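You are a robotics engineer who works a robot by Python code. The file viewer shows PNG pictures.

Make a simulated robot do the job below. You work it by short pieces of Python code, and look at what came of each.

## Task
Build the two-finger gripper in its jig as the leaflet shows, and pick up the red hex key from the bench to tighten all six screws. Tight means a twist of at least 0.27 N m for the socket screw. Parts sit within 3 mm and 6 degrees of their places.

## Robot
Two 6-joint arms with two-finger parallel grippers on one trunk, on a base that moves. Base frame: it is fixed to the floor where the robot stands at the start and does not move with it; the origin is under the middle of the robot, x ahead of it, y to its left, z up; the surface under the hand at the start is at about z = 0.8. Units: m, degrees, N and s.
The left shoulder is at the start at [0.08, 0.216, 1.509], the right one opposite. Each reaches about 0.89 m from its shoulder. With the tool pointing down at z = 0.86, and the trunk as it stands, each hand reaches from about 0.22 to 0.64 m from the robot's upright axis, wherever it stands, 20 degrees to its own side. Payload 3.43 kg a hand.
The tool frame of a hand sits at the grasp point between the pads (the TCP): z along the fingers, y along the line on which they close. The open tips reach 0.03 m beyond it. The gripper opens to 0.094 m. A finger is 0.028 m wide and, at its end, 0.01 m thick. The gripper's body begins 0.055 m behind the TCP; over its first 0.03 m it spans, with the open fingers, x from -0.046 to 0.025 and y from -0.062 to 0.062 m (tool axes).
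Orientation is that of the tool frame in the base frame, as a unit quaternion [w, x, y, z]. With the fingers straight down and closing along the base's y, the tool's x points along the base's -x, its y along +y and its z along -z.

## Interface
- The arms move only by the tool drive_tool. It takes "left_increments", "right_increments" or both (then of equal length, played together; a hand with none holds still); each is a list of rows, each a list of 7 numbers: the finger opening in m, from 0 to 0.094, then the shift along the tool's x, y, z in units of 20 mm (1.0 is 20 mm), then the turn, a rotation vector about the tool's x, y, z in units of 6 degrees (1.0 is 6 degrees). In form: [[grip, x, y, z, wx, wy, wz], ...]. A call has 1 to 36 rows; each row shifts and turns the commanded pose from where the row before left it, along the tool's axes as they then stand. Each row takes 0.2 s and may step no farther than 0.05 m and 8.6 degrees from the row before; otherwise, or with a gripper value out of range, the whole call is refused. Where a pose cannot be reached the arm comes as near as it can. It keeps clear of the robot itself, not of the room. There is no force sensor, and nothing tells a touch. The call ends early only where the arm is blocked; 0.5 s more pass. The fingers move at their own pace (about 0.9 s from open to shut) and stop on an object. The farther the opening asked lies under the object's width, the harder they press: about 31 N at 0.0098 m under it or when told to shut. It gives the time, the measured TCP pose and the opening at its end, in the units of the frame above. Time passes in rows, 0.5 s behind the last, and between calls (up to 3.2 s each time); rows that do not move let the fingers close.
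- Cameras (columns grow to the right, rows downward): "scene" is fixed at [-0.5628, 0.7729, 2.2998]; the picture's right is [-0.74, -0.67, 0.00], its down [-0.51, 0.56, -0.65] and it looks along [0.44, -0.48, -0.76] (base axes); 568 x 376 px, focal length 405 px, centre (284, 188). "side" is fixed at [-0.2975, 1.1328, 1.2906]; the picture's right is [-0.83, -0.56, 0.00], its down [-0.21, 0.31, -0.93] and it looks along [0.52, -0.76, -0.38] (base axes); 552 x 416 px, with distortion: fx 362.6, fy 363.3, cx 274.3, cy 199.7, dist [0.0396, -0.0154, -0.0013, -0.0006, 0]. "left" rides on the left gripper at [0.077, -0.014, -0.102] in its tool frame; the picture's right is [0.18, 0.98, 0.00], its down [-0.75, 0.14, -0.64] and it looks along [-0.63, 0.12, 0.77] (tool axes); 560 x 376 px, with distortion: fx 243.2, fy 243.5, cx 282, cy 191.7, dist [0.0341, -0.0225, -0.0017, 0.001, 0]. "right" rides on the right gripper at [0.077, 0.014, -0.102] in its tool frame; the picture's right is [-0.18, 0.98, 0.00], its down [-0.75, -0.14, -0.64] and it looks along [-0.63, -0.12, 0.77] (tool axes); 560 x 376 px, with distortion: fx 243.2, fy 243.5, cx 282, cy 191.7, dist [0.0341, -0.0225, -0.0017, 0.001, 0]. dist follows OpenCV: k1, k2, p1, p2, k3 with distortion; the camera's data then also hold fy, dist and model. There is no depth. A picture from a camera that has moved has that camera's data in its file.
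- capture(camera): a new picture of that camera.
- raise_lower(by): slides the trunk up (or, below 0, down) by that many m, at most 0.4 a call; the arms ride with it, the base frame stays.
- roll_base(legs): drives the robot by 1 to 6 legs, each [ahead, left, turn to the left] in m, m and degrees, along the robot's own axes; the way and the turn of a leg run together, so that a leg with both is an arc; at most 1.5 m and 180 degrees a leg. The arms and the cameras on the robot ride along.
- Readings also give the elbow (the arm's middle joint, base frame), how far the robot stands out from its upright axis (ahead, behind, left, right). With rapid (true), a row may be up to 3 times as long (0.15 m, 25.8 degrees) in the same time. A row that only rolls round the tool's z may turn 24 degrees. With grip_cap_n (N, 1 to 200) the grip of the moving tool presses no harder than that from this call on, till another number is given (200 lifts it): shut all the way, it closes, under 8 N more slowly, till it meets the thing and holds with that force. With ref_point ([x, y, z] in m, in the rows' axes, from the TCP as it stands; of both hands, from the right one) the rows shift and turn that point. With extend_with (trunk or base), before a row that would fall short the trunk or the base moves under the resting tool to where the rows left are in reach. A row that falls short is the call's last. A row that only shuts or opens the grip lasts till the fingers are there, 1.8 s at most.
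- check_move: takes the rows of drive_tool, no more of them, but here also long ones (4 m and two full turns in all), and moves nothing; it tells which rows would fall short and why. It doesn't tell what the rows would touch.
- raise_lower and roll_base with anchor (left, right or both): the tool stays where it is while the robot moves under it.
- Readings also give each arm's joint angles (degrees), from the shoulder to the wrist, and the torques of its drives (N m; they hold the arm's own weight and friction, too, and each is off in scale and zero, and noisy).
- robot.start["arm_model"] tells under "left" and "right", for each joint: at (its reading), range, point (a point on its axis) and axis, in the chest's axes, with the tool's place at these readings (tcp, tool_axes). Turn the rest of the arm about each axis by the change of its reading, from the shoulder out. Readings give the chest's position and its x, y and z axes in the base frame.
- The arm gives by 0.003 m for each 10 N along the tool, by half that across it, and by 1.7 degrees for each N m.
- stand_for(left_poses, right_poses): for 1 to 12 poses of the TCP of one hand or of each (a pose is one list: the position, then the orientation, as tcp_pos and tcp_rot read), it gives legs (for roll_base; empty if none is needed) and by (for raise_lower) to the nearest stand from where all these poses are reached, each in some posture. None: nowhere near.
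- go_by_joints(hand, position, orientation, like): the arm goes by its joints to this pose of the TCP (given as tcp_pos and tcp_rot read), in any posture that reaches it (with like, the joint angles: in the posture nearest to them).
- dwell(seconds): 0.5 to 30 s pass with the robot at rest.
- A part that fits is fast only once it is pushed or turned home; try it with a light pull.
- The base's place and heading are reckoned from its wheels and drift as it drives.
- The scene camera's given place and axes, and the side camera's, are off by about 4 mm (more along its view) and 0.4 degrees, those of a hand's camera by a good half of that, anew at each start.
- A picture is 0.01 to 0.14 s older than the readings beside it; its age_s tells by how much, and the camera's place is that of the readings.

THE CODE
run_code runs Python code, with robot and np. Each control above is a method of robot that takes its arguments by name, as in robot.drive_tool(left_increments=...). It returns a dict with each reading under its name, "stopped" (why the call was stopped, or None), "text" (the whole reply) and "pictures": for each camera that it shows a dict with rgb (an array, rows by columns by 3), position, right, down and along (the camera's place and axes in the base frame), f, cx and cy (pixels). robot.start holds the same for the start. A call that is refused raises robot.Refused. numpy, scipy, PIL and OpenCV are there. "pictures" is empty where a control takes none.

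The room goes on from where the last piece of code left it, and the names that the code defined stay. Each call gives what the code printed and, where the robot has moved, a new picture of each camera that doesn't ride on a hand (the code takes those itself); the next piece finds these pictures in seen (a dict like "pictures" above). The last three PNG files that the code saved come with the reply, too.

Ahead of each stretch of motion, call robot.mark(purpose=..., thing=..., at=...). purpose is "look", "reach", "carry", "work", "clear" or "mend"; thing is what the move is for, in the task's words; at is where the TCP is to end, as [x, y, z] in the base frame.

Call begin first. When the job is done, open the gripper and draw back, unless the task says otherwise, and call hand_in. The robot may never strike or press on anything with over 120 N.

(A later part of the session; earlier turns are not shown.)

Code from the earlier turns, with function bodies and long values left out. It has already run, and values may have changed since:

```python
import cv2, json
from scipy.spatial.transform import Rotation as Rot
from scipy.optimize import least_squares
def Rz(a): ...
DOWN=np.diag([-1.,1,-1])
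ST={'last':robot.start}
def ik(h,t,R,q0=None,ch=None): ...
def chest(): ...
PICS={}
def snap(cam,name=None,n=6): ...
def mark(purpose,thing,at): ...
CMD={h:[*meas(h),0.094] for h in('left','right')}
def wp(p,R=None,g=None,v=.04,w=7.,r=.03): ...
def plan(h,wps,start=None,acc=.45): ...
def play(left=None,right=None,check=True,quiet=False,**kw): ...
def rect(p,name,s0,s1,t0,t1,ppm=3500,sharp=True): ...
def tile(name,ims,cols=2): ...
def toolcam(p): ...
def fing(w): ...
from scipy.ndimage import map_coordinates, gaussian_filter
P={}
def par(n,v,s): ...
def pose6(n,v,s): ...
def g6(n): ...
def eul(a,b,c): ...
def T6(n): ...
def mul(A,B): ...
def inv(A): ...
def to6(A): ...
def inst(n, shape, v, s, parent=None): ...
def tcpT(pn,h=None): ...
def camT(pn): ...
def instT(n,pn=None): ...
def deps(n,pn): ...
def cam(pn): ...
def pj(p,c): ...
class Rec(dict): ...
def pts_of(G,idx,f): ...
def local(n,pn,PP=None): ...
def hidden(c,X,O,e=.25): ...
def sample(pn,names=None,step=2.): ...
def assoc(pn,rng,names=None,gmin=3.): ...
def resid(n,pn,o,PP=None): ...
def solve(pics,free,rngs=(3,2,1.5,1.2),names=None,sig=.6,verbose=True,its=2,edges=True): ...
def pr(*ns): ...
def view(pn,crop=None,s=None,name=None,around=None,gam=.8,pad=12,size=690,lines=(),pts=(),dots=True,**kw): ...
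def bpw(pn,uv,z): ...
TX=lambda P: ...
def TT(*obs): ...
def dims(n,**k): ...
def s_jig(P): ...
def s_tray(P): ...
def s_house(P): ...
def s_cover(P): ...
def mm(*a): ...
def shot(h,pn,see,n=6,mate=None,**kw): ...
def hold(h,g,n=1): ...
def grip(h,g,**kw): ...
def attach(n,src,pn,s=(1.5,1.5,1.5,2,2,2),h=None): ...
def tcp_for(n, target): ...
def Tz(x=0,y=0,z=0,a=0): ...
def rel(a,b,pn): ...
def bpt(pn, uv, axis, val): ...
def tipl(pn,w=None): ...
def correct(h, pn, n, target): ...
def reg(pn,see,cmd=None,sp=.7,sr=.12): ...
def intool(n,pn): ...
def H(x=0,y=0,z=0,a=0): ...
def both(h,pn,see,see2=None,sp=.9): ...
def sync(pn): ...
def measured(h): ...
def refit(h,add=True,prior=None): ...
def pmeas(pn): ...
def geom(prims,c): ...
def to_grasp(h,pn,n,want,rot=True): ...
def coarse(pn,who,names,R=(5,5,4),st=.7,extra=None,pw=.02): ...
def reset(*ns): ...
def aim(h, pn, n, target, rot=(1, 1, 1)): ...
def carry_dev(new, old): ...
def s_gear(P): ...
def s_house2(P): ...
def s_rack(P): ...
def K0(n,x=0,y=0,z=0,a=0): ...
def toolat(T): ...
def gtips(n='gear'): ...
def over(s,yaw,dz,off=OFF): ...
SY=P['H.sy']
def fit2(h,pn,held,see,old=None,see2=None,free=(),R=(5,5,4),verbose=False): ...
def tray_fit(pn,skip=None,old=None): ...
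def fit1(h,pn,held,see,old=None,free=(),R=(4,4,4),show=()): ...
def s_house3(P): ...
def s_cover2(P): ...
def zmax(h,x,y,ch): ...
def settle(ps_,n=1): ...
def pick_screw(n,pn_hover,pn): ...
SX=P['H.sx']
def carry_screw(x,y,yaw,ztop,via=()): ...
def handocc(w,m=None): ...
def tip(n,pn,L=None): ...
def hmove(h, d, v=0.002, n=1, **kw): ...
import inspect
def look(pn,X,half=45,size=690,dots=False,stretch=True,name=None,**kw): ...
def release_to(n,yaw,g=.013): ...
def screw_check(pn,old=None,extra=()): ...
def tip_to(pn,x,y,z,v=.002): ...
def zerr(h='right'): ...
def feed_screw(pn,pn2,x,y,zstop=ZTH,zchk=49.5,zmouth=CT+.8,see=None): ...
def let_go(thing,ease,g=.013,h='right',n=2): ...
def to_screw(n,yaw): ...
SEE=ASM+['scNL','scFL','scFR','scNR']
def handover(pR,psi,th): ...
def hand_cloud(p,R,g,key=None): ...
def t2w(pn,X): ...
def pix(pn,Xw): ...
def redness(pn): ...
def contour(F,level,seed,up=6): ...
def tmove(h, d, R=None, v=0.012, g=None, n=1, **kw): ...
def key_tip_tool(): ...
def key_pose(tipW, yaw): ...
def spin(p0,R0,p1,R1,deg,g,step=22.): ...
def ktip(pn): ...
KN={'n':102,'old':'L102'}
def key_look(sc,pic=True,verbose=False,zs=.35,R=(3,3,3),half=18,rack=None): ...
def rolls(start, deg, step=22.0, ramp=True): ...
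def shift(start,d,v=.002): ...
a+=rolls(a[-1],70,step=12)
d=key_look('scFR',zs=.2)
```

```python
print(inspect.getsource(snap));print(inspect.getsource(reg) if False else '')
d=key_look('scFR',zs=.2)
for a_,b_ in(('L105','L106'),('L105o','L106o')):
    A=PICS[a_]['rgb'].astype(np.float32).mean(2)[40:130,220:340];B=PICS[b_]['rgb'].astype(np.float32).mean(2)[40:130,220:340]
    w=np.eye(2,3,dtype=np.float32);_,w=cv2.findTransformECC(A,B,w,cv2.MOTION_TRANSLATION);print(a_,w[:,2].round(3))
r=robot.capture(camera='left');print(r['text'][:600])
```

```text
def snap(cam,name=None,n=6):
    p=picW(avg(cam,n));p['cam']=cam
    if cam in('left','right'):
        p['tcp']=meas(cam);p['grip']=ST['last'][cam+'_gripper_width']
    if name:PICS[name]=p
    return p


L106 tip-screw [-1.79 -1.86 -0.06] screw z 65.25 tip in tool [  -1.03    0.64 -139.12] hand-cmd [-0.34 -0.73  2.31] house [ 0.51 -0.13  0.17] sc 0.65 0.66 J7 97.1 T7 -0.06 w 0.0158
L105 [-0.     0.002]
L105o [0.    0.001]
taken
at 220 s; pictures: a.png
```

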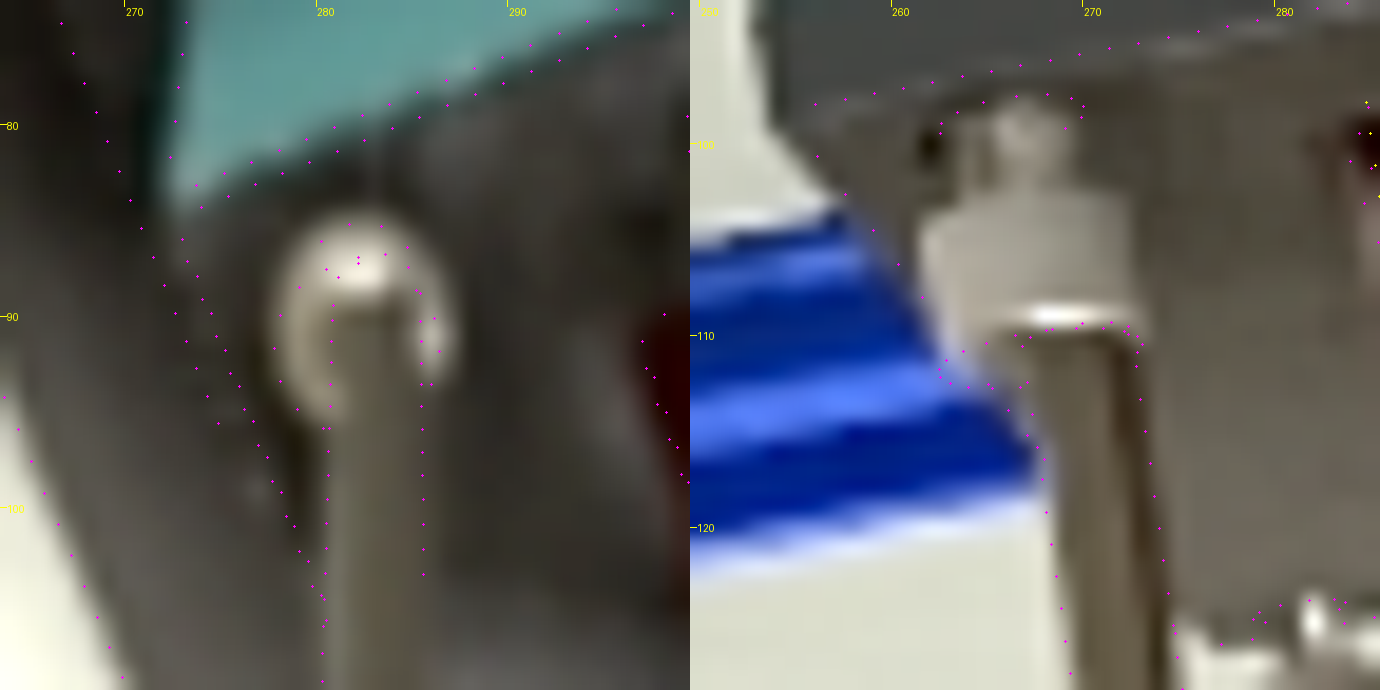

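```python
def bar_pts(pn):
    F=cv2.GaussianBlur(redness(pn),(0,0),.5)
    # top end and both flanks of the bar, by half-level crossings
    def cross(p0,p1):
        t=np.linspace(0,1,81)[:,None];q=np.array(p0)*(1-t)+np.array(p1)*t;f=map_coordinates(F,[q[:,1],q[:,0]],order=1)
        lv=(f[:10].mean()+f[-10:].mean())/2;i=np.argmax(f<lv);s=(f[i-1]-lv)/(f[i-1]-f[i]);return q[i-1]+(q[i]-q[i-1])*s,f[:10].mean()-f[-10:].mean()
    return [np.round([x[0][k],x[1]],2).tolist() for x,k in((cross((295.5,121),(295.5,112)),1),(cross((285,140),(274,140)),0),(cross((302,145),(312,145)),0))]
for k in('L100','L101','L102','L103','L104','L105'):print(k,bar_pts(k))
def prof(pn,v0,v1,u0=275,u1=291):
    return PICS[pn]['rgb'].astype(float).mean(2)[v0:v1,u0:u1].mean(0).round().astype(int)
for k in('L102','L103','L104','L105'):print(k,prof(k,104,114))
print('L100',prof('L100',92,100))
tile('a.png',[view(k,crop=(262,76,312,136),s=9,dots=False,stretch=True) for k in('L100','L104','L105')],cols=3)
```

```text
L100 [[117.45, 0.61], [279.51, 0.73], [306.75, 0.67]]
L101 [[117.55, 0.65], [279.28, 0.74], [306.77, 0.66]]
L102 [[117.54, 0.3], [280.79, 0.32], [307.3, 0.6]]
L103 [[118.89, 0.12], [280.79, 0.32], [307.22, 0.61]]
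L104 [[117.24, 0.34], [280.71, 0.32], [307.17, 0.62]]
L105 [[117.42, 0.58], [281.04, 0.45], [306.4, 0.66]]
L102 [15 16 19 19 22 34 50 53 48 37 33 23 13 11  9  7]
L103 [13 13 16 18 23 36 51 54 49 38 35 25 17 14 12 10]
L104 [16 18 21 21 21 32 48 51 46 35 32 21 11  9  8  6]
L105 [38 36 35 33 33 40 50 42 38 35 35 37 37 39 37 37]
L100 [98 98 97 96 97 94 74 58 56 63 79 94 98 97 97 96]
at 220 s; pictures: a.png
```

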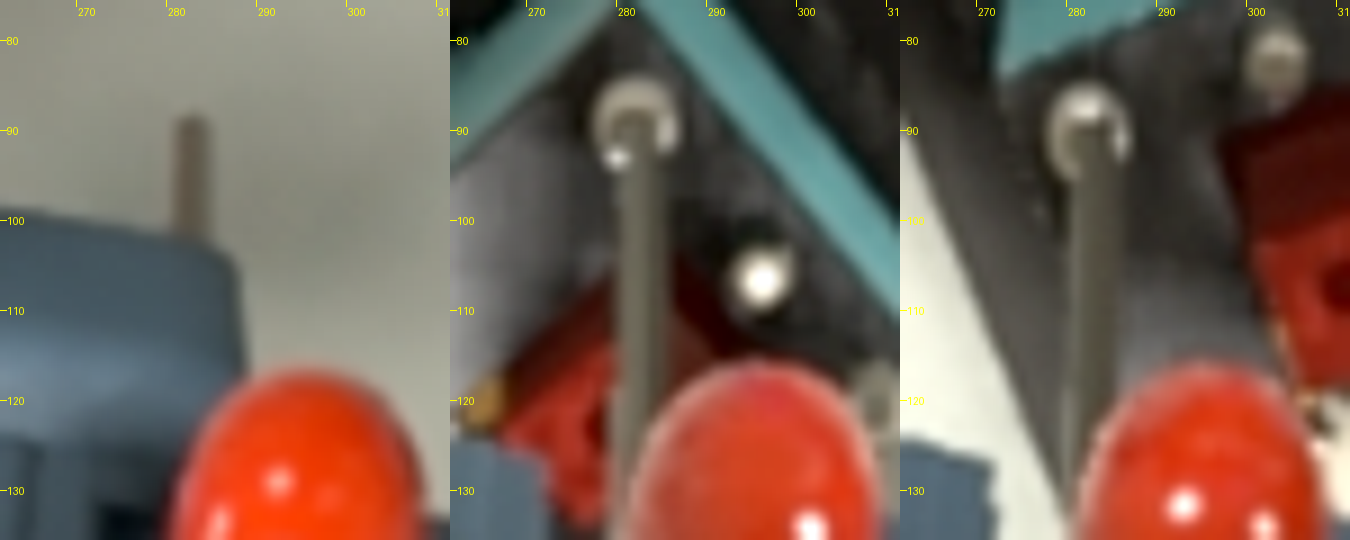

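```python
def lin(pn):
    p=PICS[pn]
    if 'G' not in p:p['G']=(p['rgb'].astype(np.float32).mean(2))
    return p['G']
G=lin('L100');col=G[82:98,282:285].mean(1);print(col.round(1));row=G[91:99,276:290].mean(0);print(row.round(1))
dark=row.max()-row;uT=(dark*np.arange(276,290)).sum()/dark.sum();print('u',uT, 'width',dark.sum()/dark.max())
lv=(col[:3].mean()+col[-6:].mean())/2;i=np.argmax(col<lv);vT=82+i-1+(col[i-1]-lv)/(col[i-1]-col[i]);print('v end',vT)
print('near edge in tool',bpt('L100',[[uT,vT]],2,-139.2))
def head_fit(pn,sc,z=None,rho=None,skip=(50,130),show_=False):
    c=instT(sc)[0].copy()
    if z is not None:c[2]=H(0,0,z)[0][2]
    th=np.radians(np.arange(0,360,10));ring=lambda c,dz:pix(pn,c+np.c_[4.1*np.cos(th),4.1*np.sin(th),np.full(len(th),dz)])
    u0=pix(pn,c)[0];G=cv2.GaussianBlur(lin(pn),(0,0),.3);E=[];A=[]
    for a in np.arange(0,360,8):
        if skip[0]<a<skip[1]:continue
        n=np.array([np.cos(np.radians(a)),np.sin(np.radians(a))]);hull=np.vstack([ring(c,0),ring(c,-5)]);r0=((hull-u0)@n).max()
        t=r0+np.linspace(-2.2,3,53);f=map_coordinates(G,[u0[1]+n[1]*t,u0[0]+n[0]*t],order=3);g=np.gradient(f);i=np.argmin(g)
        if 0<i<52 and -g[i]>.8:E.append(u0+n*t[i]);A.append(n)
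    E=np.array(E);A=np.array(A)
    def f(x):
        cc=c+[x[0],x[1],0];hull=np.vstack([ring(cc,0),ring(cc,-5)]);return np.r_[(E*A).sum(1)-(hull@A.T).max(0)-x[2],(x[2]-(rho or 0))*(.3 if rho is None else 5)]
    s=least_squares(f,[0,0,0.],loss='soft_l1',f_scale=.3);cc=c+[s.x[0],s.x[1],0]
    return cc,s.x[2],np.std(s.fun),E
TIPT=bpt('L100',[[uT,vT]],2,-139.2)[0]+[2.05,0,0];print(TIPT)
for k in('L102','L103','L104','L105'):
    cc,rho,sd,E=head_fit(k,'scFR',65.);print(k,'tip-head',(t2w(k,TIPT)-cc).round(2),round(rho,2),round(sd,2),len(E))
```

```text
[112.  110.9 110.3 109.  108.6 107.3  95.4  70.8  61.2  61.2  60.8  60.2  59.9  59.4  58.7  58.9]
[98.8 98.1 97.1 98.  95.5 75.1 58.5 56.8 63.7 79.9 95.3 98.6 98.2 97.7]
u 282.8869731720774 width 4.0892863
v end 88.4087837934494
near edge in tool [[  -1.5805    0.2715 -139.2   ]]
[   0.4695    0.2715 -139.2   ]
L102 tip-head [ 0.59 -0.67  4.85] 0.04 0.26 35
L103 tip-head [1.09 1.69 1.87] 0.11 0.23 35
L104 tip-head [-0.35 -0.16 -0.03] 0.03 0.18 35
L105 tip-head [-0.36 -0.97  0.09] -0.02 0.16 33
at 220 s; pictures: none, as the robot has not moved
```

```python
ims=[view(k,crop=(256,94,282,132),s=17,dots=False,stretch=True,gam=1.) for k in('L102o','L103o','L104o','L105o')]
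tile('a.png',ims[:3],cols=3);tile('b.png',[ims[3],view('L105',crop=(270,78,296,116),s=17,dots=False,stretch=True,gam=1.),view('L104',crop=(270,78,296,116),s=17,dots=False,stretch=True,gam=1.)],cols=3)
for k in('L102','L103','L104','L105'):
    T=instT('key',k);ax=np.array([t2w(k,TIPT*[1,1,0]+[0,0,z]) for z in(-139.2,-125,-110)]);cc=head_fit(k,'scFR',65.)[0]
    print(k,'axis px',pix(k+'o',ax).round(1).tolist(),'head px',pix(k+'o',[cc,cc-[0,0,5]]).round(1).tolist())
np.set_printoptions(linewidth=200)
for k in('L104o','L105o'):
    print(k)
    for v in(104,106,108,114,118,124,130):print(v,lin(k)[v,259:279].round().astype(int))
```

```text
L102 axis px [[269.2, 117.3], [272.1, 136.2], [275.1, 155.7]] head px [[269.1, 110.9], [268.1, 104.2]]
L103 axis px [[268.4, 114.2], [271.2, 132.8], [274.2, 152.1]] head px [[269.1, 110.9], [268.0, 104.2]]
L104 axis px [[269.8, 110.7], [272.7, 129.6], [275.7, 149.2]] head px [[269.4, 110.9], [268.4, 104.1]]
L105 axis px [[268.5, 110.6], [271.4, 129.6], [274.4, 149.3]] head px [[268.2, 110.9], [267.2, 104.2]]
L104o
104 [ 48  44  43  39  46  86 103 103 103  98  92  87  84  70  59  37  37  38  38  38]
106 [ 81  60  49  43 104 110 110 109 108 104 100  95  89  78  67  42  41  39  39  42]
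108 [ 33  33  38  50  86 113 110 108 109 106 102  94  90  85  75  50  44  47  46  47]
114 [99 90 79 69 49 36 32 33 71 55 53 49 32 26 52 57 56 56 56 56]
118 [36 36 39 43 57 68 78 81 95 75 51 52 43 27 31 65 62 61 61 61]
124 [158 158 158 158 158 158 159 161 163 156  64  46  50  43  20  71 124  65  61  61]
130 [160 160 160 159 160 160 161 162 162 167 145  63  46  52  40  18  97 170 164 166]
L105o
104 [ 45  42  40  79 107 110 106 104 100  95  88  84  70  62  34  35  36  38  38  37]
106 [ 56  51  43 118 118 116 113 110 107 101  93  89  78  68  39  39  38  40  40  41]
108 [ 35  32  49  93 122 115 111 109 104 102  94  92  86  77  57  43  46  46  46  48]
114 [97 85 73 60 38 36 36 48 70 54 48 49 52 22 28 57 55 55 56 55]
118 [ 35  38  41  54  65  74  82  86  90 101  57  47  52  44  26  49  62  60  60  61]
124 [157 157 157 157 157 157 159 159 161 161  98  51  51  54  41  26  54  62  59  59]
130 [158 160 160 159 159 159 160 162 161 165 155  85  49  52  53  34  54 151 165 165]
at 220 s; pictures: a.png, b.png
```

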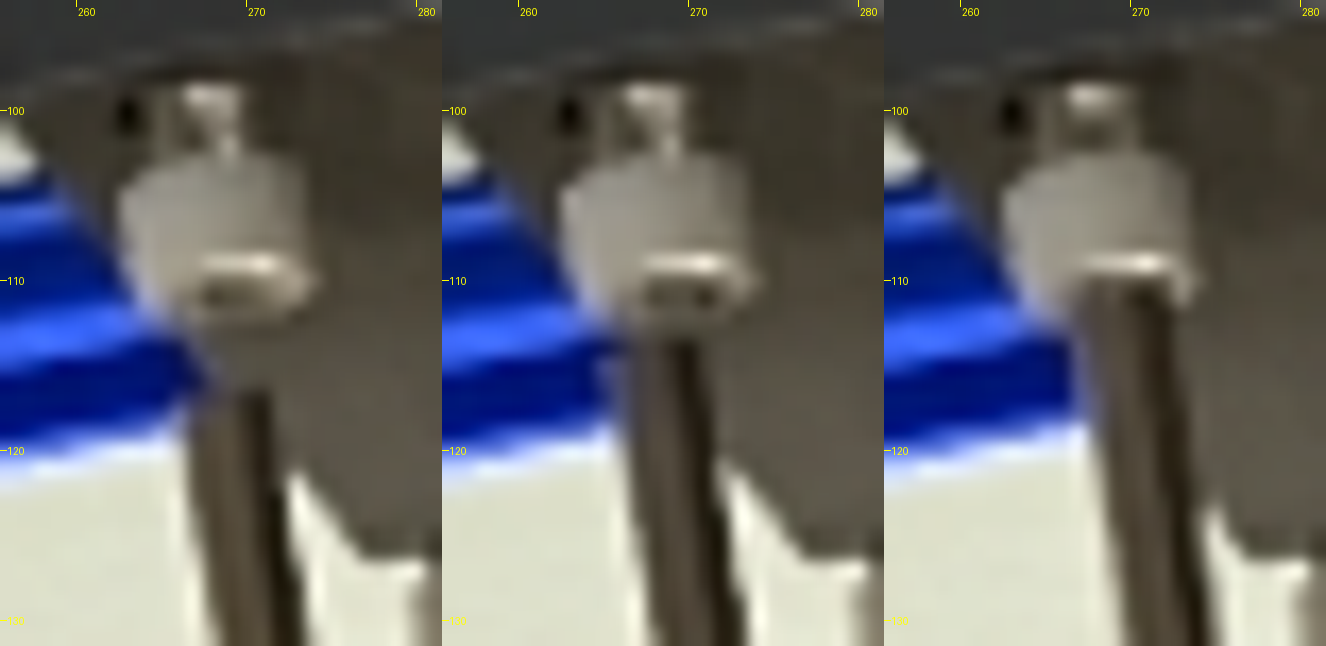

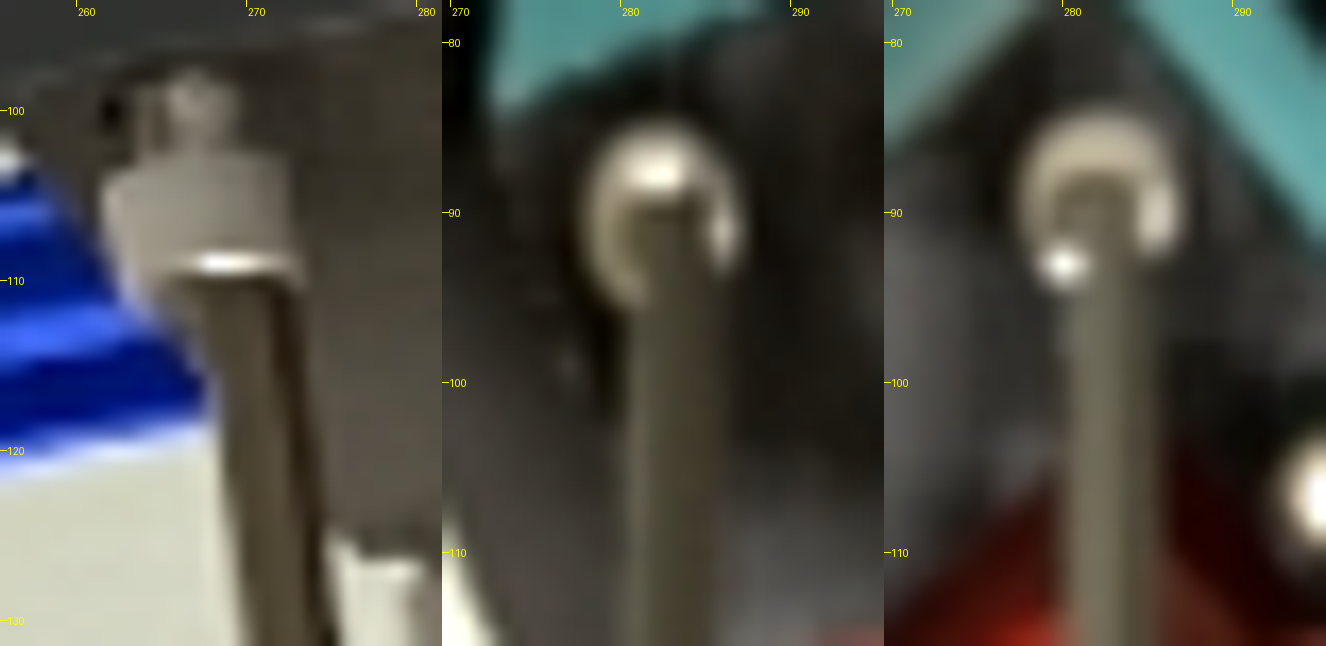

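```python
def edge_u(G,v0,v1,ua,ub,slope,sign):
    # sub-pixel place (at row v0) of the strongest edge of the given sign along a slanted band
    u=np.arange(ua,ub,.1);f=np.mean([map_coordinates(G,[np.full(len(u),v),u+slope*(v-v0)],order=3) for v in np.arange(v0,v1+.1,1)],0)
    g=np.gradient(f)*sign;return u[np.argmax(g)],g.max()*10
def direct(pn,sc,z=None):
    cc,rho,sd,E=head_fit(pn,sc,z);d=t2w(pn,TIPT)-cc;return d,cc
def key_look(sc,pic=True,verbose=False,R=(3,3,3),half=18,rack=None,zfree=.3):
    KN['n']+=1;pn='L%d'%KN['n'];old=KN['old']
    inst('key','key',KEY0,[.02,.02,.02,0,.03,.03],'left')
    v=g6(sc);inst(sc,'screw',v,[.2,.2,zfree,0,0,0],'house')
    ps=both('left',pn,SEE+['key'],sp=1.3)
    same=KN.get('obs_same',True)
    if same:
        for k in 'xyzabc':P[pn+'o.'+k]=P[old+'o.'+k]
    fix=['house','jig','cover']
    a=coarse(pn,pn,fix+['rackL','rackR'],R=R,st=.6);b=coarse(pn+'o',pn+'o',fix,R=(1.5,1.5,1.5) if same else (3,3,3),st=.5)
    solve(ps,ps+['house'],rngs=(2,),names=fix,verbose=False)
    solve(ps,ps+['house',sc]+list(rack or[]),rngs=(2,1.5,1.2),names=SEE,verbose=verbose)
    KN['old']=pn;KN['obs_same']=True;r=ST['last']
    dm=ktip(pn)-g6(sc)[:3];dd,cc=direct(pn,sc)
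    e=(tcpT(pn)[0]-PICS[pn]['cmd'][0]*1e3);c=PICS[pn]['cmd'];et=t2w(pn,TIPT)-(c[0]*1e3+c[1]@DOWN@TIPT)
    print(pn,'model',dm.round(2),'direct',dd.round(2),'side',side(pn,sc),'| screw z',round(g6(sc)[2],2),'tip-cmd',et.round(2),'house',g6('house')[[0,1,3]].round(2),'sc',a[1],b[1],'J7',r['left_joint angles'][6],'T7',r['left_joint torques'][6],'w',r['left_gripper_width'])
    if pic:
        X=instT(sc)[0];tile('a.png',[look(pn,X,half=half,dots=pic==2),look(pn+'o',X,half=half,dots=pic==2)])
    return dd
def side(pn,sc):
    # x of the shaft against the head in the side view
    o=pn+'o';G=lin(o);c=instT(sc)[0];out=[]
    for X,z0,z1,r in((c,-4.2,-2.2,4.1),(t2w(pn,TIPT),14,24,2.15)):
        a,b=pix(o,[X+[0,0,z0],X+[0,0,z1]]);s=(b[0]-a[0])/(b[1]-a[1]);k=np.linalg.norm(pix(o,X+[1,0,0])-pix(o,X));w=r*k*1.01
        sg=1 if r>3 else -1
        u0,g0=edge_u(G,a[1],b[1],a[0]-w-2.2,a[0]-w+2.2,s,sg);u1,g1=edge_u(G,a[1],b[1],a[0]+w-2.2,a[0]+w+2.2,s,-sg)
        out.append((X[0]-((u0+u1)/2-a[0])/k,(u1-u0)/k,min(g0,g1)))
    return round(out[1][0]-out[0][0],2),round(out[0][1],1),round(out[1][1],1)
P['KY.L']=146.6
KEY0=np.array([0,.25,7.4,0,-np.degrees(TIPT[0]/146.6),0.]);inst('key','key',KEY0,[.02]*3+[0,.03,.03],'left');print(key_tip_tool())
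for k in('L102','L103','L104','L105'):print(k,side(k,'scFR'))
inst('scFR','screw',[SX,-SY,65.,0,0,0],[.2,.2,.3,0,0,0],'house')
hmove('left',[0,.3,3.6],v=.002,n=1,quiet=True)
d=key_look('scFR')
```

```text
[   0.4695    0.25   -139.1992]
L102 (np.float64(0.61), np.float64(8.3), np.float64(4.2))
L103 (np.float64(0.96), np.float64(8.4), np.float64(4.2))
L104 (np.float64(-0.51), np.float64(8.4), np.float64(4.3))
L105 (np.float64(-1.51), np.float64(8.4), np.float64(4.4))
L107 model [-0.98  1.5   0.13] direct [-1.29  1.25  0.13] side (np.float64(-1.79), np.float64(8.3), np.float64(4.5)) | screw z 64.85 tip-cmd [-0.44  0.29 -1.4 ] house [ 0.27 -0.25  0.38] sc 0.66 0.66 J7 97.2 T7 -0.04 w 0.0158
at 221 s; pictures: scene, side, a.png
```

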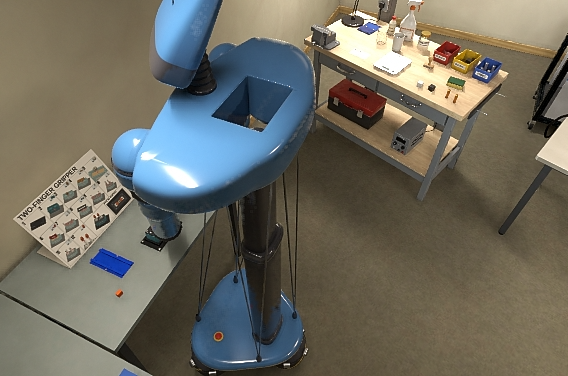

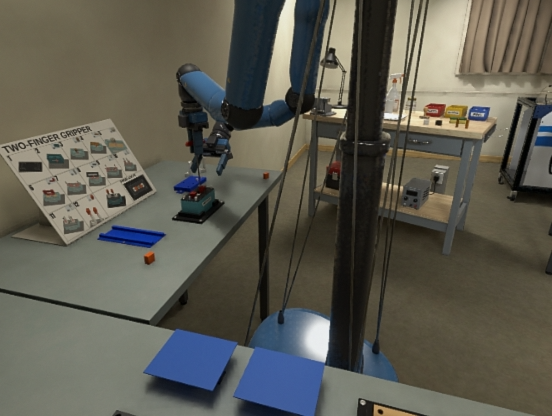

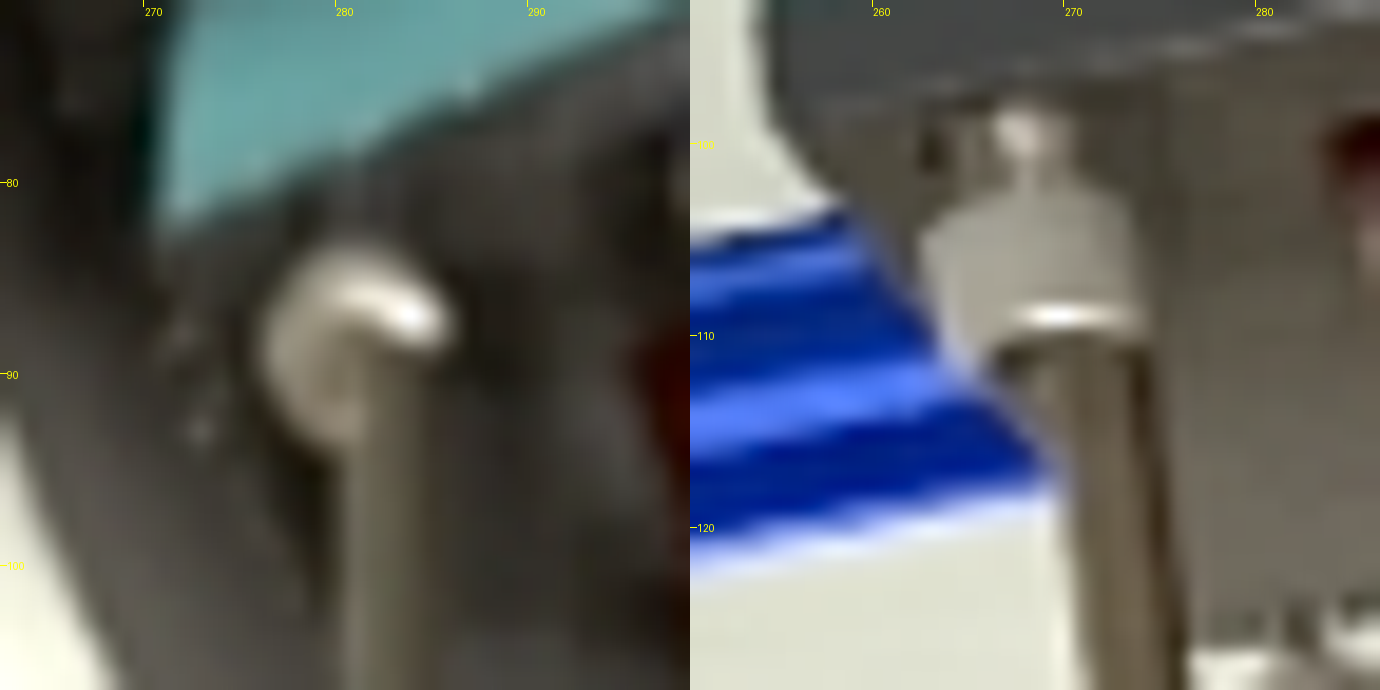

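```python
ch=chest();prev=None
for k in('L102','L103','L104','L105','L107'):
    c=PICS[k]['cmd'];T=tcpT(k);q0=ST['last']['left_joint angles']
    qc=ik('left',c[0],c[1],q0,ch)[0];qa=ik('left',T[0]/1e3,T[1],q0,ch)[0]
    et=t2w(k,TIPT)-(c[0]*1e3+c[1]@DOWN@TIPT)
    print(k,'dq cmd',None if prev is None else (qc-prev).round(2),'err',(qa-qc).round(2),'tip-cmd',et.round(2),'tcp',(T[0]-c[0]*1e3).round(2),'rot',Rot.from_matrix(T[1]@c[1].T).as_rotvec(degrees=True).round(2));prev=qc
print(ST['last']['text'])
# earlier free small steps of both hands
keys=[k for k in PICS if 'cmd' in PICS[k] and k+'.x' in P and not k.endswith('o')]
for a_,b_ in zip(keys[:-1],keys[1:]):
    A,B=PICS[a_],PICS[b_]
    if A['cam']!=B['cam']:continue
    dc=(B['cmd'][0]-A['cmd'][0])*1e3
    if 0.2<np.linalg.norm(dc)<25 and 'house' in B['see'] and 'house' in A['see']:
        print(a_,b_,dc.round(1),((tcpT(b_)[0]-tcpT(a_)[0])-dc).round(1),end=' | ')
```

```text
L102 dq cmd None err [-0.1   0.03  0.   -0.09 -0.04  0.12 -0.1 ] tip-cmd [ 0.21 -0.81 -0.24] tcp [ 0.02 -0.78 -0.24] rot [-0.01 -0.08 -0.18]
L103 dq cmd [ 0.12 -0.31  0.   -0.25  0.    0.56 -0.12] err [ 0.12  0.07  0.   -0.    0.    0.   -0.03] tip-cmd [1.11 0.21 0.49] tcp [0.99 0.32 0.49] rot [-0.04 -0.05  0.09]
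L104 dq cmd [-0.25  0.02  0.   -0.21  0.    0.19  0.25] err [-0.08 -0.02  0.   -0.05 -0.13  0.14  0.05] tip-cmd [ 0.34 -0.15 -0.42] tcp [ 0.03 -0.27 -0.42] rot [ 0.05 -0.13  0.  ]
L105 dq cmd [  0.07  -0.06   0.    -0.39   0.     0.45 -70.07] err [-0.03 -0.08  0.    0.53  0.18 -0.15  0.35] tip-cmd [-0.12 -1.48  2.3 ] tcp [-0.41 -0.71  2.3 ] rot [-0.32 -0.12  0.27]
L107 dq cmd [ 0.03  0.07  0.    0.56 -0.   -0.63 -0.03] err [-0.02  0.03  0.   -0.3  -0.02  0.11  0.09] tip-cmd [-0.44  0.29 -1.4 ] tcp [-0.16  0.01 -1.4 ] rot [0.12 0.11 0.08]
t: 220.7
left_tcp_pos: [0.5648, 0.326, 1.0135]
left_tcp_rot: [-0.001, -0.614, 0.789, 0.0]
left_gripper_width: 0.0158
left_joint angles: [-39.7, 12.7, 0.0, 93.9, 0.0, -106.7, 97.2]
left_joint torques: [-0.2, 12.99, -0.34, 7.28, -0.02, -0.07, -0.04]
left_elbow: [0.2702, 0.4406, 1.163]
right_tcp_pos: [0.5761, 0.2666, 0.9247]
right_tcp_rot: [-0.271, 0.716, -0.524, -0.373]
right_gripper_width: 0.085
right_joint angles: [12.5, -1.6, 0.0, 79.7, 53.2, -92.8, -106.4]
right_joint torques: [-0.42, 6.76, 0.8, 6.47, 0.63, -0.11, 0.03]
right_elbow: [0.3254, 0.0786, 1.1438]
left joints allow a turn about the tool's z of: [270.0, -70.0]
trunk travel left (down, up): [-0.84, 0.0]
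robot x, y, heading: [0.1549, 0.2476, 18.5]
stands out: [0.465, 0.379, 0.371, 0.346]
chest position: [0.1572, 0.2534, 1.5072]
chest axes: [[0.949, 0.3152, -0.0003], [-0.3152, 0.949, 0.0], [0.0003, 0.0001, 1.0]]
L16 L17 [-0.2 -3.  -2.9] [0.3 0.9 1. ] | L17 L18 [-0.3 -0.7  0.4] [ 0.3  0.4 -0.8] | L18 L19 [0. 0. 1.] [-0.8 -0.7 -0.3] | L19 L20 [0.4 0.4 0. ] [-0.1 -1.3  0.2] | L23 L24 [  0.6  -0.5 -10.2] [0.3 0.7 0.1] | L24 L25 [ -0.3  -0.6 -12. ] [0.3 0.4 8.3] | L25 L26 [ 0.4  0.5 11.8] [-0.3  0.1 -8.1] | L26 L27 [ -0.5  -0.9 -18. ] [ 0.5 -0.1 10.8] | L27 L28 [ 0.   0.  13.8] [ -0.6   0.1 -11.7] | L31 L32 [-1.4 -2.1 -7.2] [-0.6  0.8 -0.2] | L32 L33 [ 0.8 -0.7 -8.6] [-0.2  0.1  1.4] | R36 R37 [-0.3 -1.5 -4.5] [ 0.1 -0.2  1.4] | R37 R38 [ 0.  0. -3.] [ 0.3 -0.  -0.9] | R38 R39 [-0.2  0.2 -5.8] [-0.1  0.6  0. ] | R42 R43 [-0.9 -0.  -8.4] [-0.5  0.4  4.5] | R43 R44 [ 0.6 -0.4  0.5] [ 0.2  0.1 -2.3] | R44 R45 [  0.   0. -11.] [ 0.1 -0.   3.7] | R45 R46 [ 0.  0. -4.] [-0.2  0.1  3.7] | R46 R47 [ 0.   0.  11.8] [ 0.1  1.3 -5.5] | R47 R48 [-0.2  0.2  2. ] [-0.6 -0.4  1.4] | R48 R49 [ 0.6 -1.2  1. ] [ 0.3 -1.  -4.8] | R49 R50 [  0.    0.5 -20.8] [-0.2  0.9 10.4] | R50 R51 [ 0.  0. 13.] [ -0.   -0.2 -11.5] | R51 R52 [ 0.   0.  13.5] [ 0.5 -0.1  1.3] | R52 R53 [  0.   0. -24.] [-0.5  0.6 20.4] | R53 R54 [-0.4  0.  13. ] [  0.2  -0.4 -20.3] | R54 R55 [0. 0. 3.] [-0.  -0.1 -0.8] | R58 R59 [ 0.4  0.6 -4.6] [-0.   0.8  0.2] | R59 R60 [ 0.1 -0.5 -4.2] [-0.4 -0.1 -0.8] | R60 R61 [  0.2   0.  -11. ] [0.2 0.1 6.1] | L65 L66 [ 0.6 -4.1 -5. ] [ 0.8 -1.9 -0.9] | L66 L67 [-0.9  2.1  0.7] [ 0.6 -0.4 -0.7] | L67 L68 [-0.4  0.3 -4.4] [0.2 1.  0.5] | L68 L69 [-0.3 -0.7 -4.9] [ 0.1 -0.3 -0.8] | L69 L70 [-0.2  0.  -8.8] [-0.2  0.2  1.2] | R74 R75 [ 0.5 -0.  -4. ] [0.8 0.  0.8] | R75 R76 [-0.6  0.1 -8.5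] [ 0.2  0.2 -0.7] | R76 R77 [-0. -0. -4.] [-0.7 -0.4  0.2] | R77 R78 [ 0.  -0.  -2.5] [-0.1 -0.1  2.7] | R81 R82 [-0.  -1.  -4.4] [-0.2 -0.1  0.2] | R82 R83 [ -0.1   0.1 -13.7] [-0.6 -0.1  1.2] | R86 R87 [  0.4  -0.9 -14.9] [ 1.1 -0.6  1.8] | R90 R91 [-1.8 -1.7 -2. ] [0.1 0.4 0.1] | R91 R92 [ 0.2 -0.6 -8.1] [-0.5 -0.7 -0.1] | R92 R93 [ 0.2  0.6 -5.3] [ 0.3 -0.5  1.1] | L102 L103 [-0.4  1.5 -3.7] [1.  1.1 0.7] | L103 L104 [-1.  -1.7 -1. ] [-1.  -0.6 -0.9] | L104 L105 [ 0.3  0.4 -2.6] [-0.4 -0.4  2.7] | L106 L107 [-0.   0.3  3.6] [ 0.2  0.7 -3.7] |
at 221 s; pictures: none, as the robot has not moved
```

```python
hmove('left',[1.35,-1.05,.8],v=.0006,n=1,quiet=True)
d=key_look('scFR')
```

```text
L108 model [0.68 0.27 1.21] direct [ 0.22 -0.45  1.21] side (np.float64(-0.15), np.float64(8.4), np.float64(4.3)) | screw z 64.8 tip-cmd [-0.25  0.24 -1.18] house [ 0.25 -0.14  0.35] sc 0.65 0.65 J7 97.1 T7 -0.08 w 0.0158
at 222 s; pictures: scene, side, a.png
```

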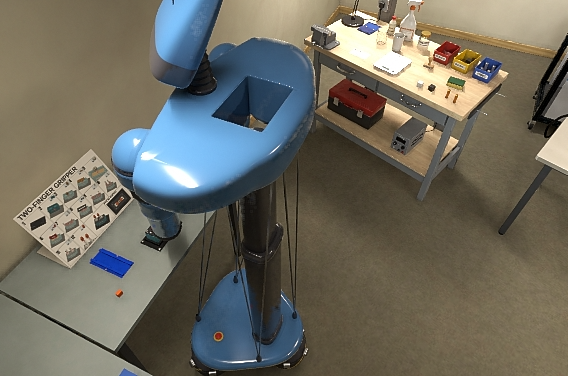

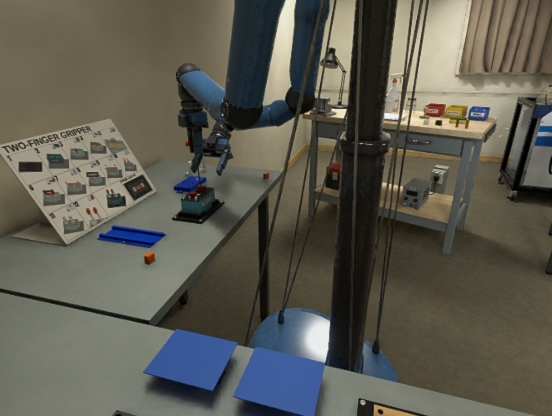

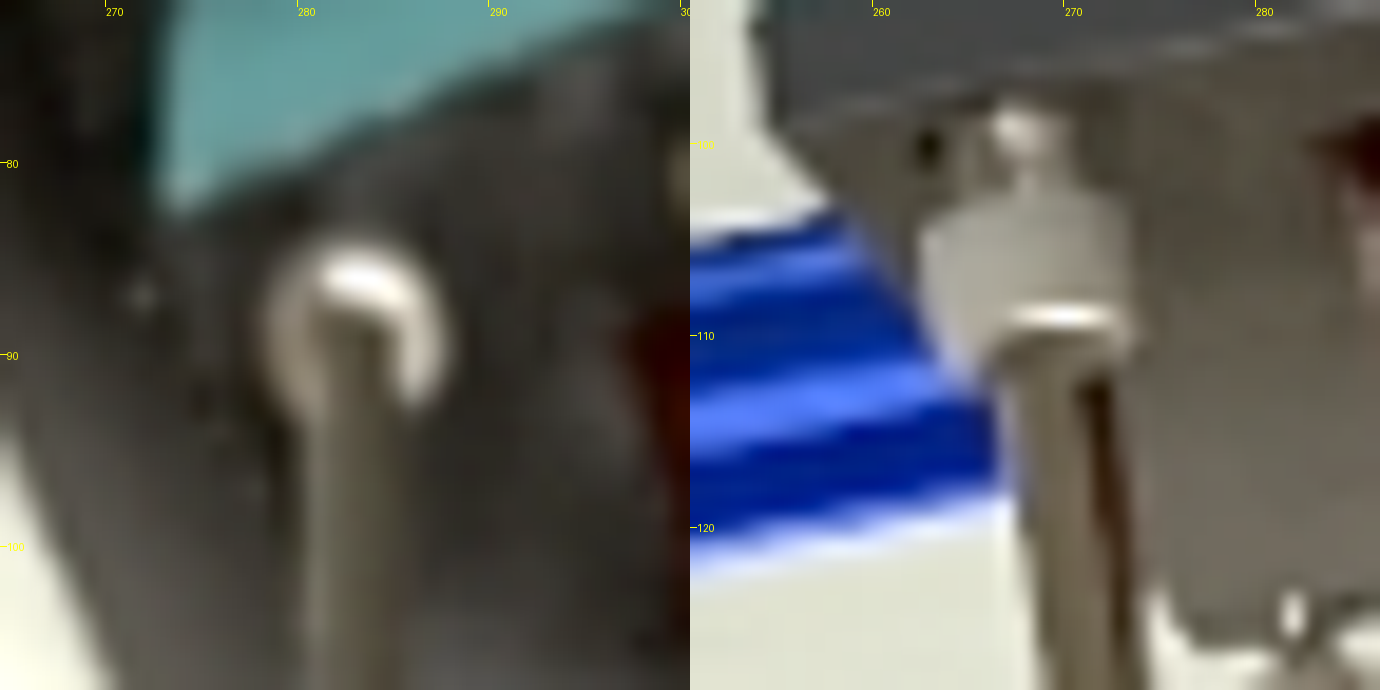

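```python
hmove('left',[.1,.1,-3.8],v=.0008,n=0,quiet=True)
d=key_look('scFR');print(ST['last']['left_joint torques'])
```

```text
L109 model [ 0.93  0.39 -0.61] direct [ 0.8  -0.48 -0.61] side (np.float64(0.21), np.float64(8.3), np.float64(4.3)) | screw z 64.83 tip-cmd [-0.01  0.18  0.83] house [ 0.27 -0.26  0.43] sc 0.65 0.66 J7 97.1 T7 -0.03 w 0.0158
[-0.48, 11.59, -0.09, 5.63, -0.03, 0.15, -0.03]
at 223 s; pictures: scene, side, a.png
```

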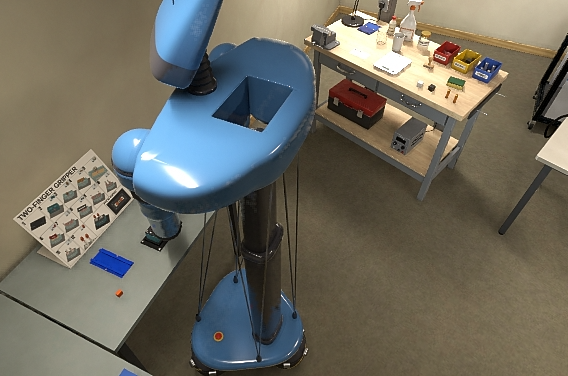

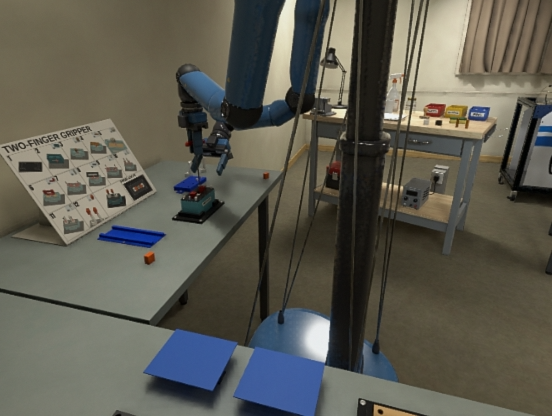

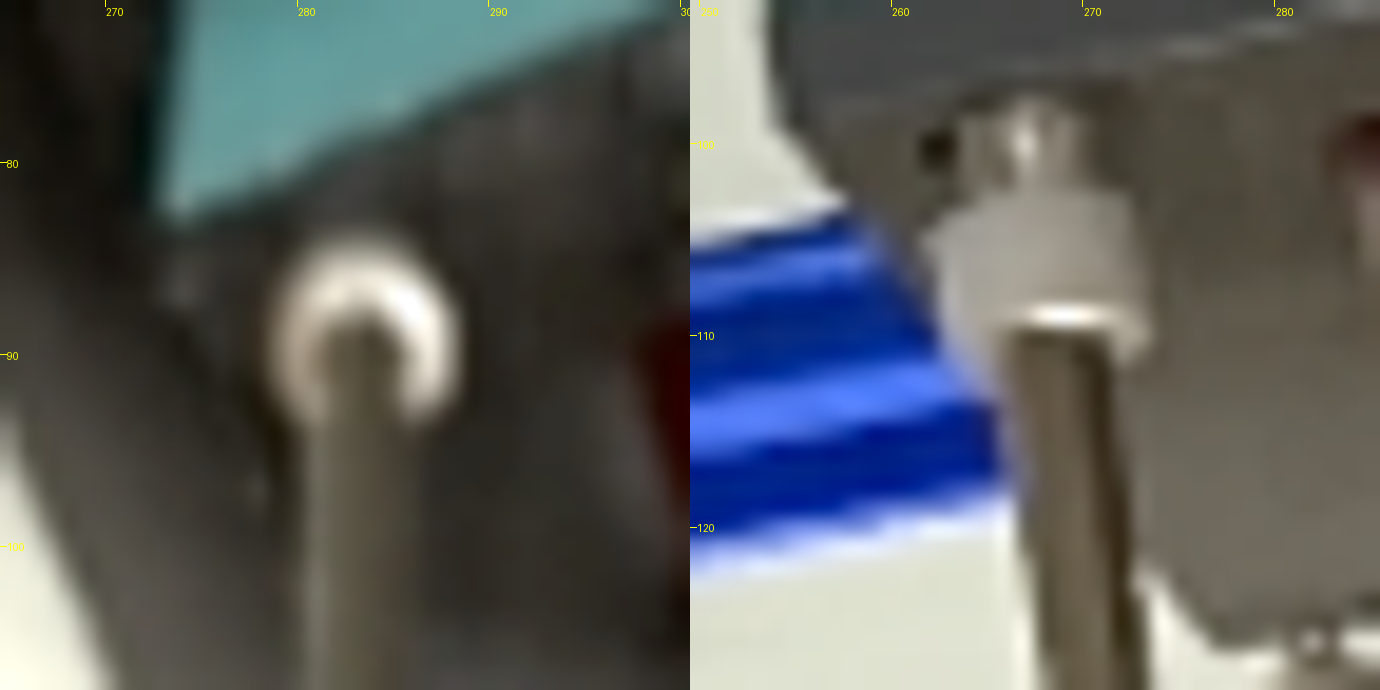

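```python
c=CMD['left'];n=9
a=[[c[0]+mm(0,0,-1.5*(i+1)/n),c[1]@Rz(8.*(i+1)),0] for i in range(n)]
play(left=a,quiet=True)
d=key_look('scFR');print(ST['last']['left_joint torques'])
```

```text
L110 model [ 0.83 -0.68 -3.89] direct [ 0.25 -0.6  -3.89] side (np.float64(0.23), np.float64(8.4), np.float64(4.4)) | screw z 64.91 tip-cmd [-0.71 -0.74 -0.82] house [ 0.41 -0.45  0.17] sc 0.66 0.65 J7 24.8 T7 -0.03 w 0.0158
[-0.03, 12.73, -0.26, 6.96, -0.18, 0.08, -0.03]
at 225 s; pictures: scene, side, a.png
```

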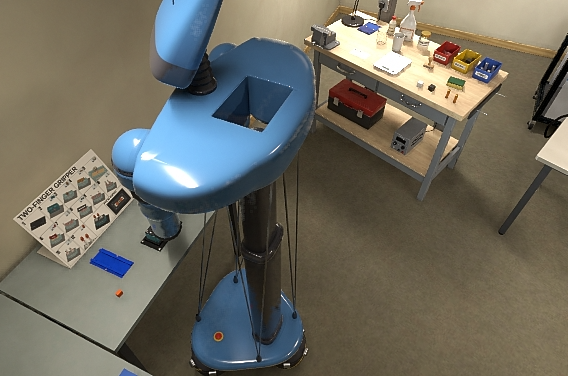

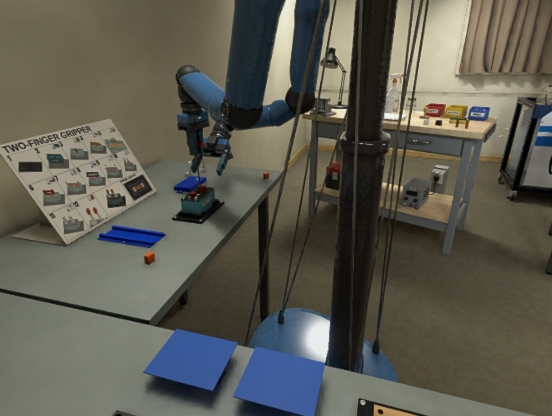

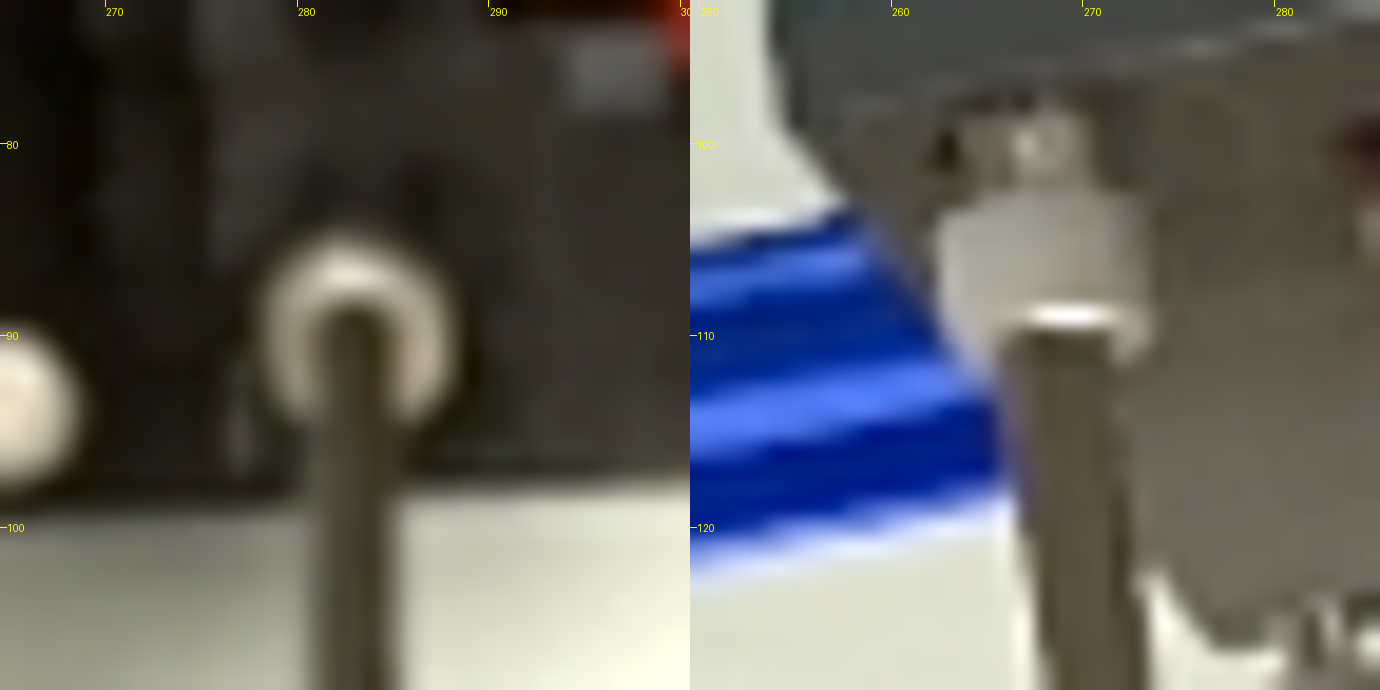

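```python
TIPT=np.array([.25,.8,-139.2])
def set_key():
    global KEY0
    KEY0=np.array([0,.25,TIPT[2]+146.6,0,-np.degrees(TIPT[0]/146.6),np.degrees((TIPT[1]-.25)/146.6)]);inst('key','key',KEY0,[.02]*3+[0,.03,.03],'left')
set_key();print(key_tip_tool())
a=shift(CMD['left'],[0,0,-2.2],v=.0015);a+=rolls(a[-1],192,step=20)
play(left=a,quiet=True)
d=key_look('scFR',zfree=1.);print(ST['last']['left_joint torques'])
```

```text
[   0.25      0.8    -139.1988]
L111 model [-0.75 -1.11 -3.35] direct [-0.27 -0.83 -3.35] side (np.float64(-0.28), np.float64(8.4), np.float64(4.3)) | screw z 64.4 tip-cmd [-1.21  0.07  1.35] house [ 0.24 -0.01  0.34] sc 0.68 0.65 J7 -166.8 T7 -0.01 w 0.0158
[-0.39, 10.82, -0.17, 5.49, -0.47, 0.45, -0.01]
at 228 s; pictures: scene, side, a.png
```

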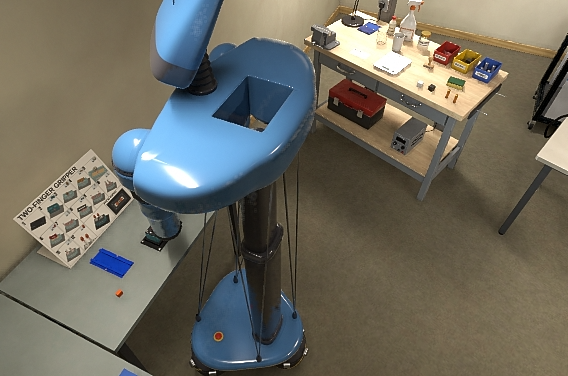

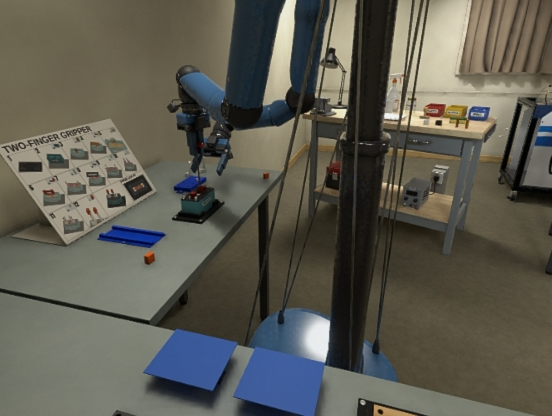

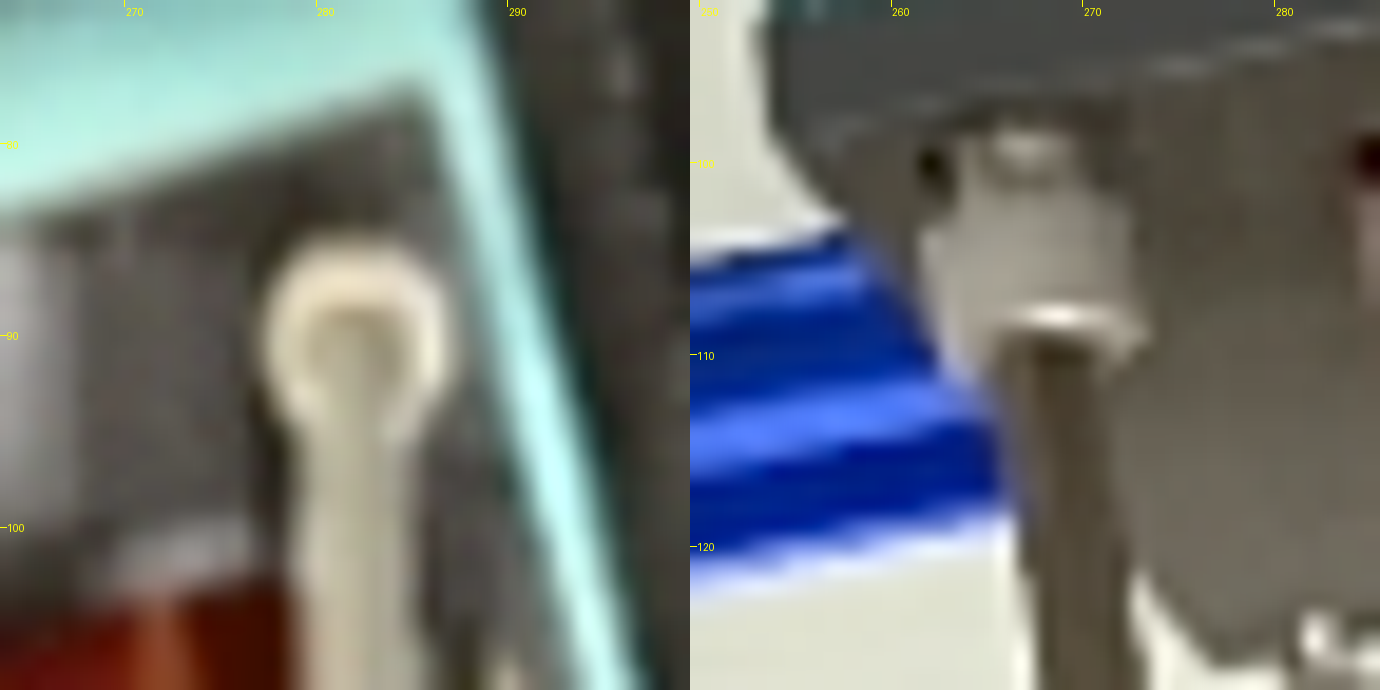

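```python
def vprof(pn,sc,zs,dx=(-1.5,-.75,0,.75,1.5),dy=-4.1):
    o=pn+'o' if PICS[pn]['cam']=='left' else pn;x,y=g6(sc)[:2];G=lin(o)
    Hh=instT('house') if 'houseT' not in PICS[pn] else PICS[pn]['houseT']
    return np.mean([map_coordinates(G,pix(o,np.c_[np.full(len(zs),x+a),np.full(len(zs),y+dy),zs]@Hh[1].T+Hh[0])[:,::-1].T,order=3) for a in dx],0)
for k in('L102','L103','L104','L105','L107','L108','L109','L110','L111'):
    G=lin(k+'o');f=G[103:113,267:271].mean(1);ff=cv2.resize(f[:,None],(1,200),interpolation=cv2.INTER_CUBIC)[:,0];vpk=103-.5+(np.argmax(ff)+.5)/20
    e=G[86:96,262:280];e=np.mean([map_coordinates(G,[np.arange(85,95,.05)-(u-270)*.19,np.full(200,u)],order=3) for u in range(262,280)],0);ve=85+np.argmin(np.gradient(e))*.05
    print(k,round(vpk,2),round(ve,2),round(vpk-ve,2))
print(np.linalg.norm(pix('L111o',H(SX,-SY,65)[0])-pix('L111o',H(SX,-SY,64)[0])))
tile('a.png',[view(k,crop=(254,84,284,120),s=15,dots=False,stretch=True,gam=1.) for k in('L109o','L110o','L111o')],cols=3)
```

```text
L102 108.92 89.25 19.67
L103 108.92 89.25 19.67
L104 108.88 89.45 19.42
L105 108.92 88.85 20.08
L107 108.92 89.35 19.58
L108 108.92 89.35 19.58
L109 108.92 89.15 19.77
L110 108.92 89.4 19.52
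L111 107.92 88.85 19.08
1.3538596291901428
at 228 s; pictures: a.png
```

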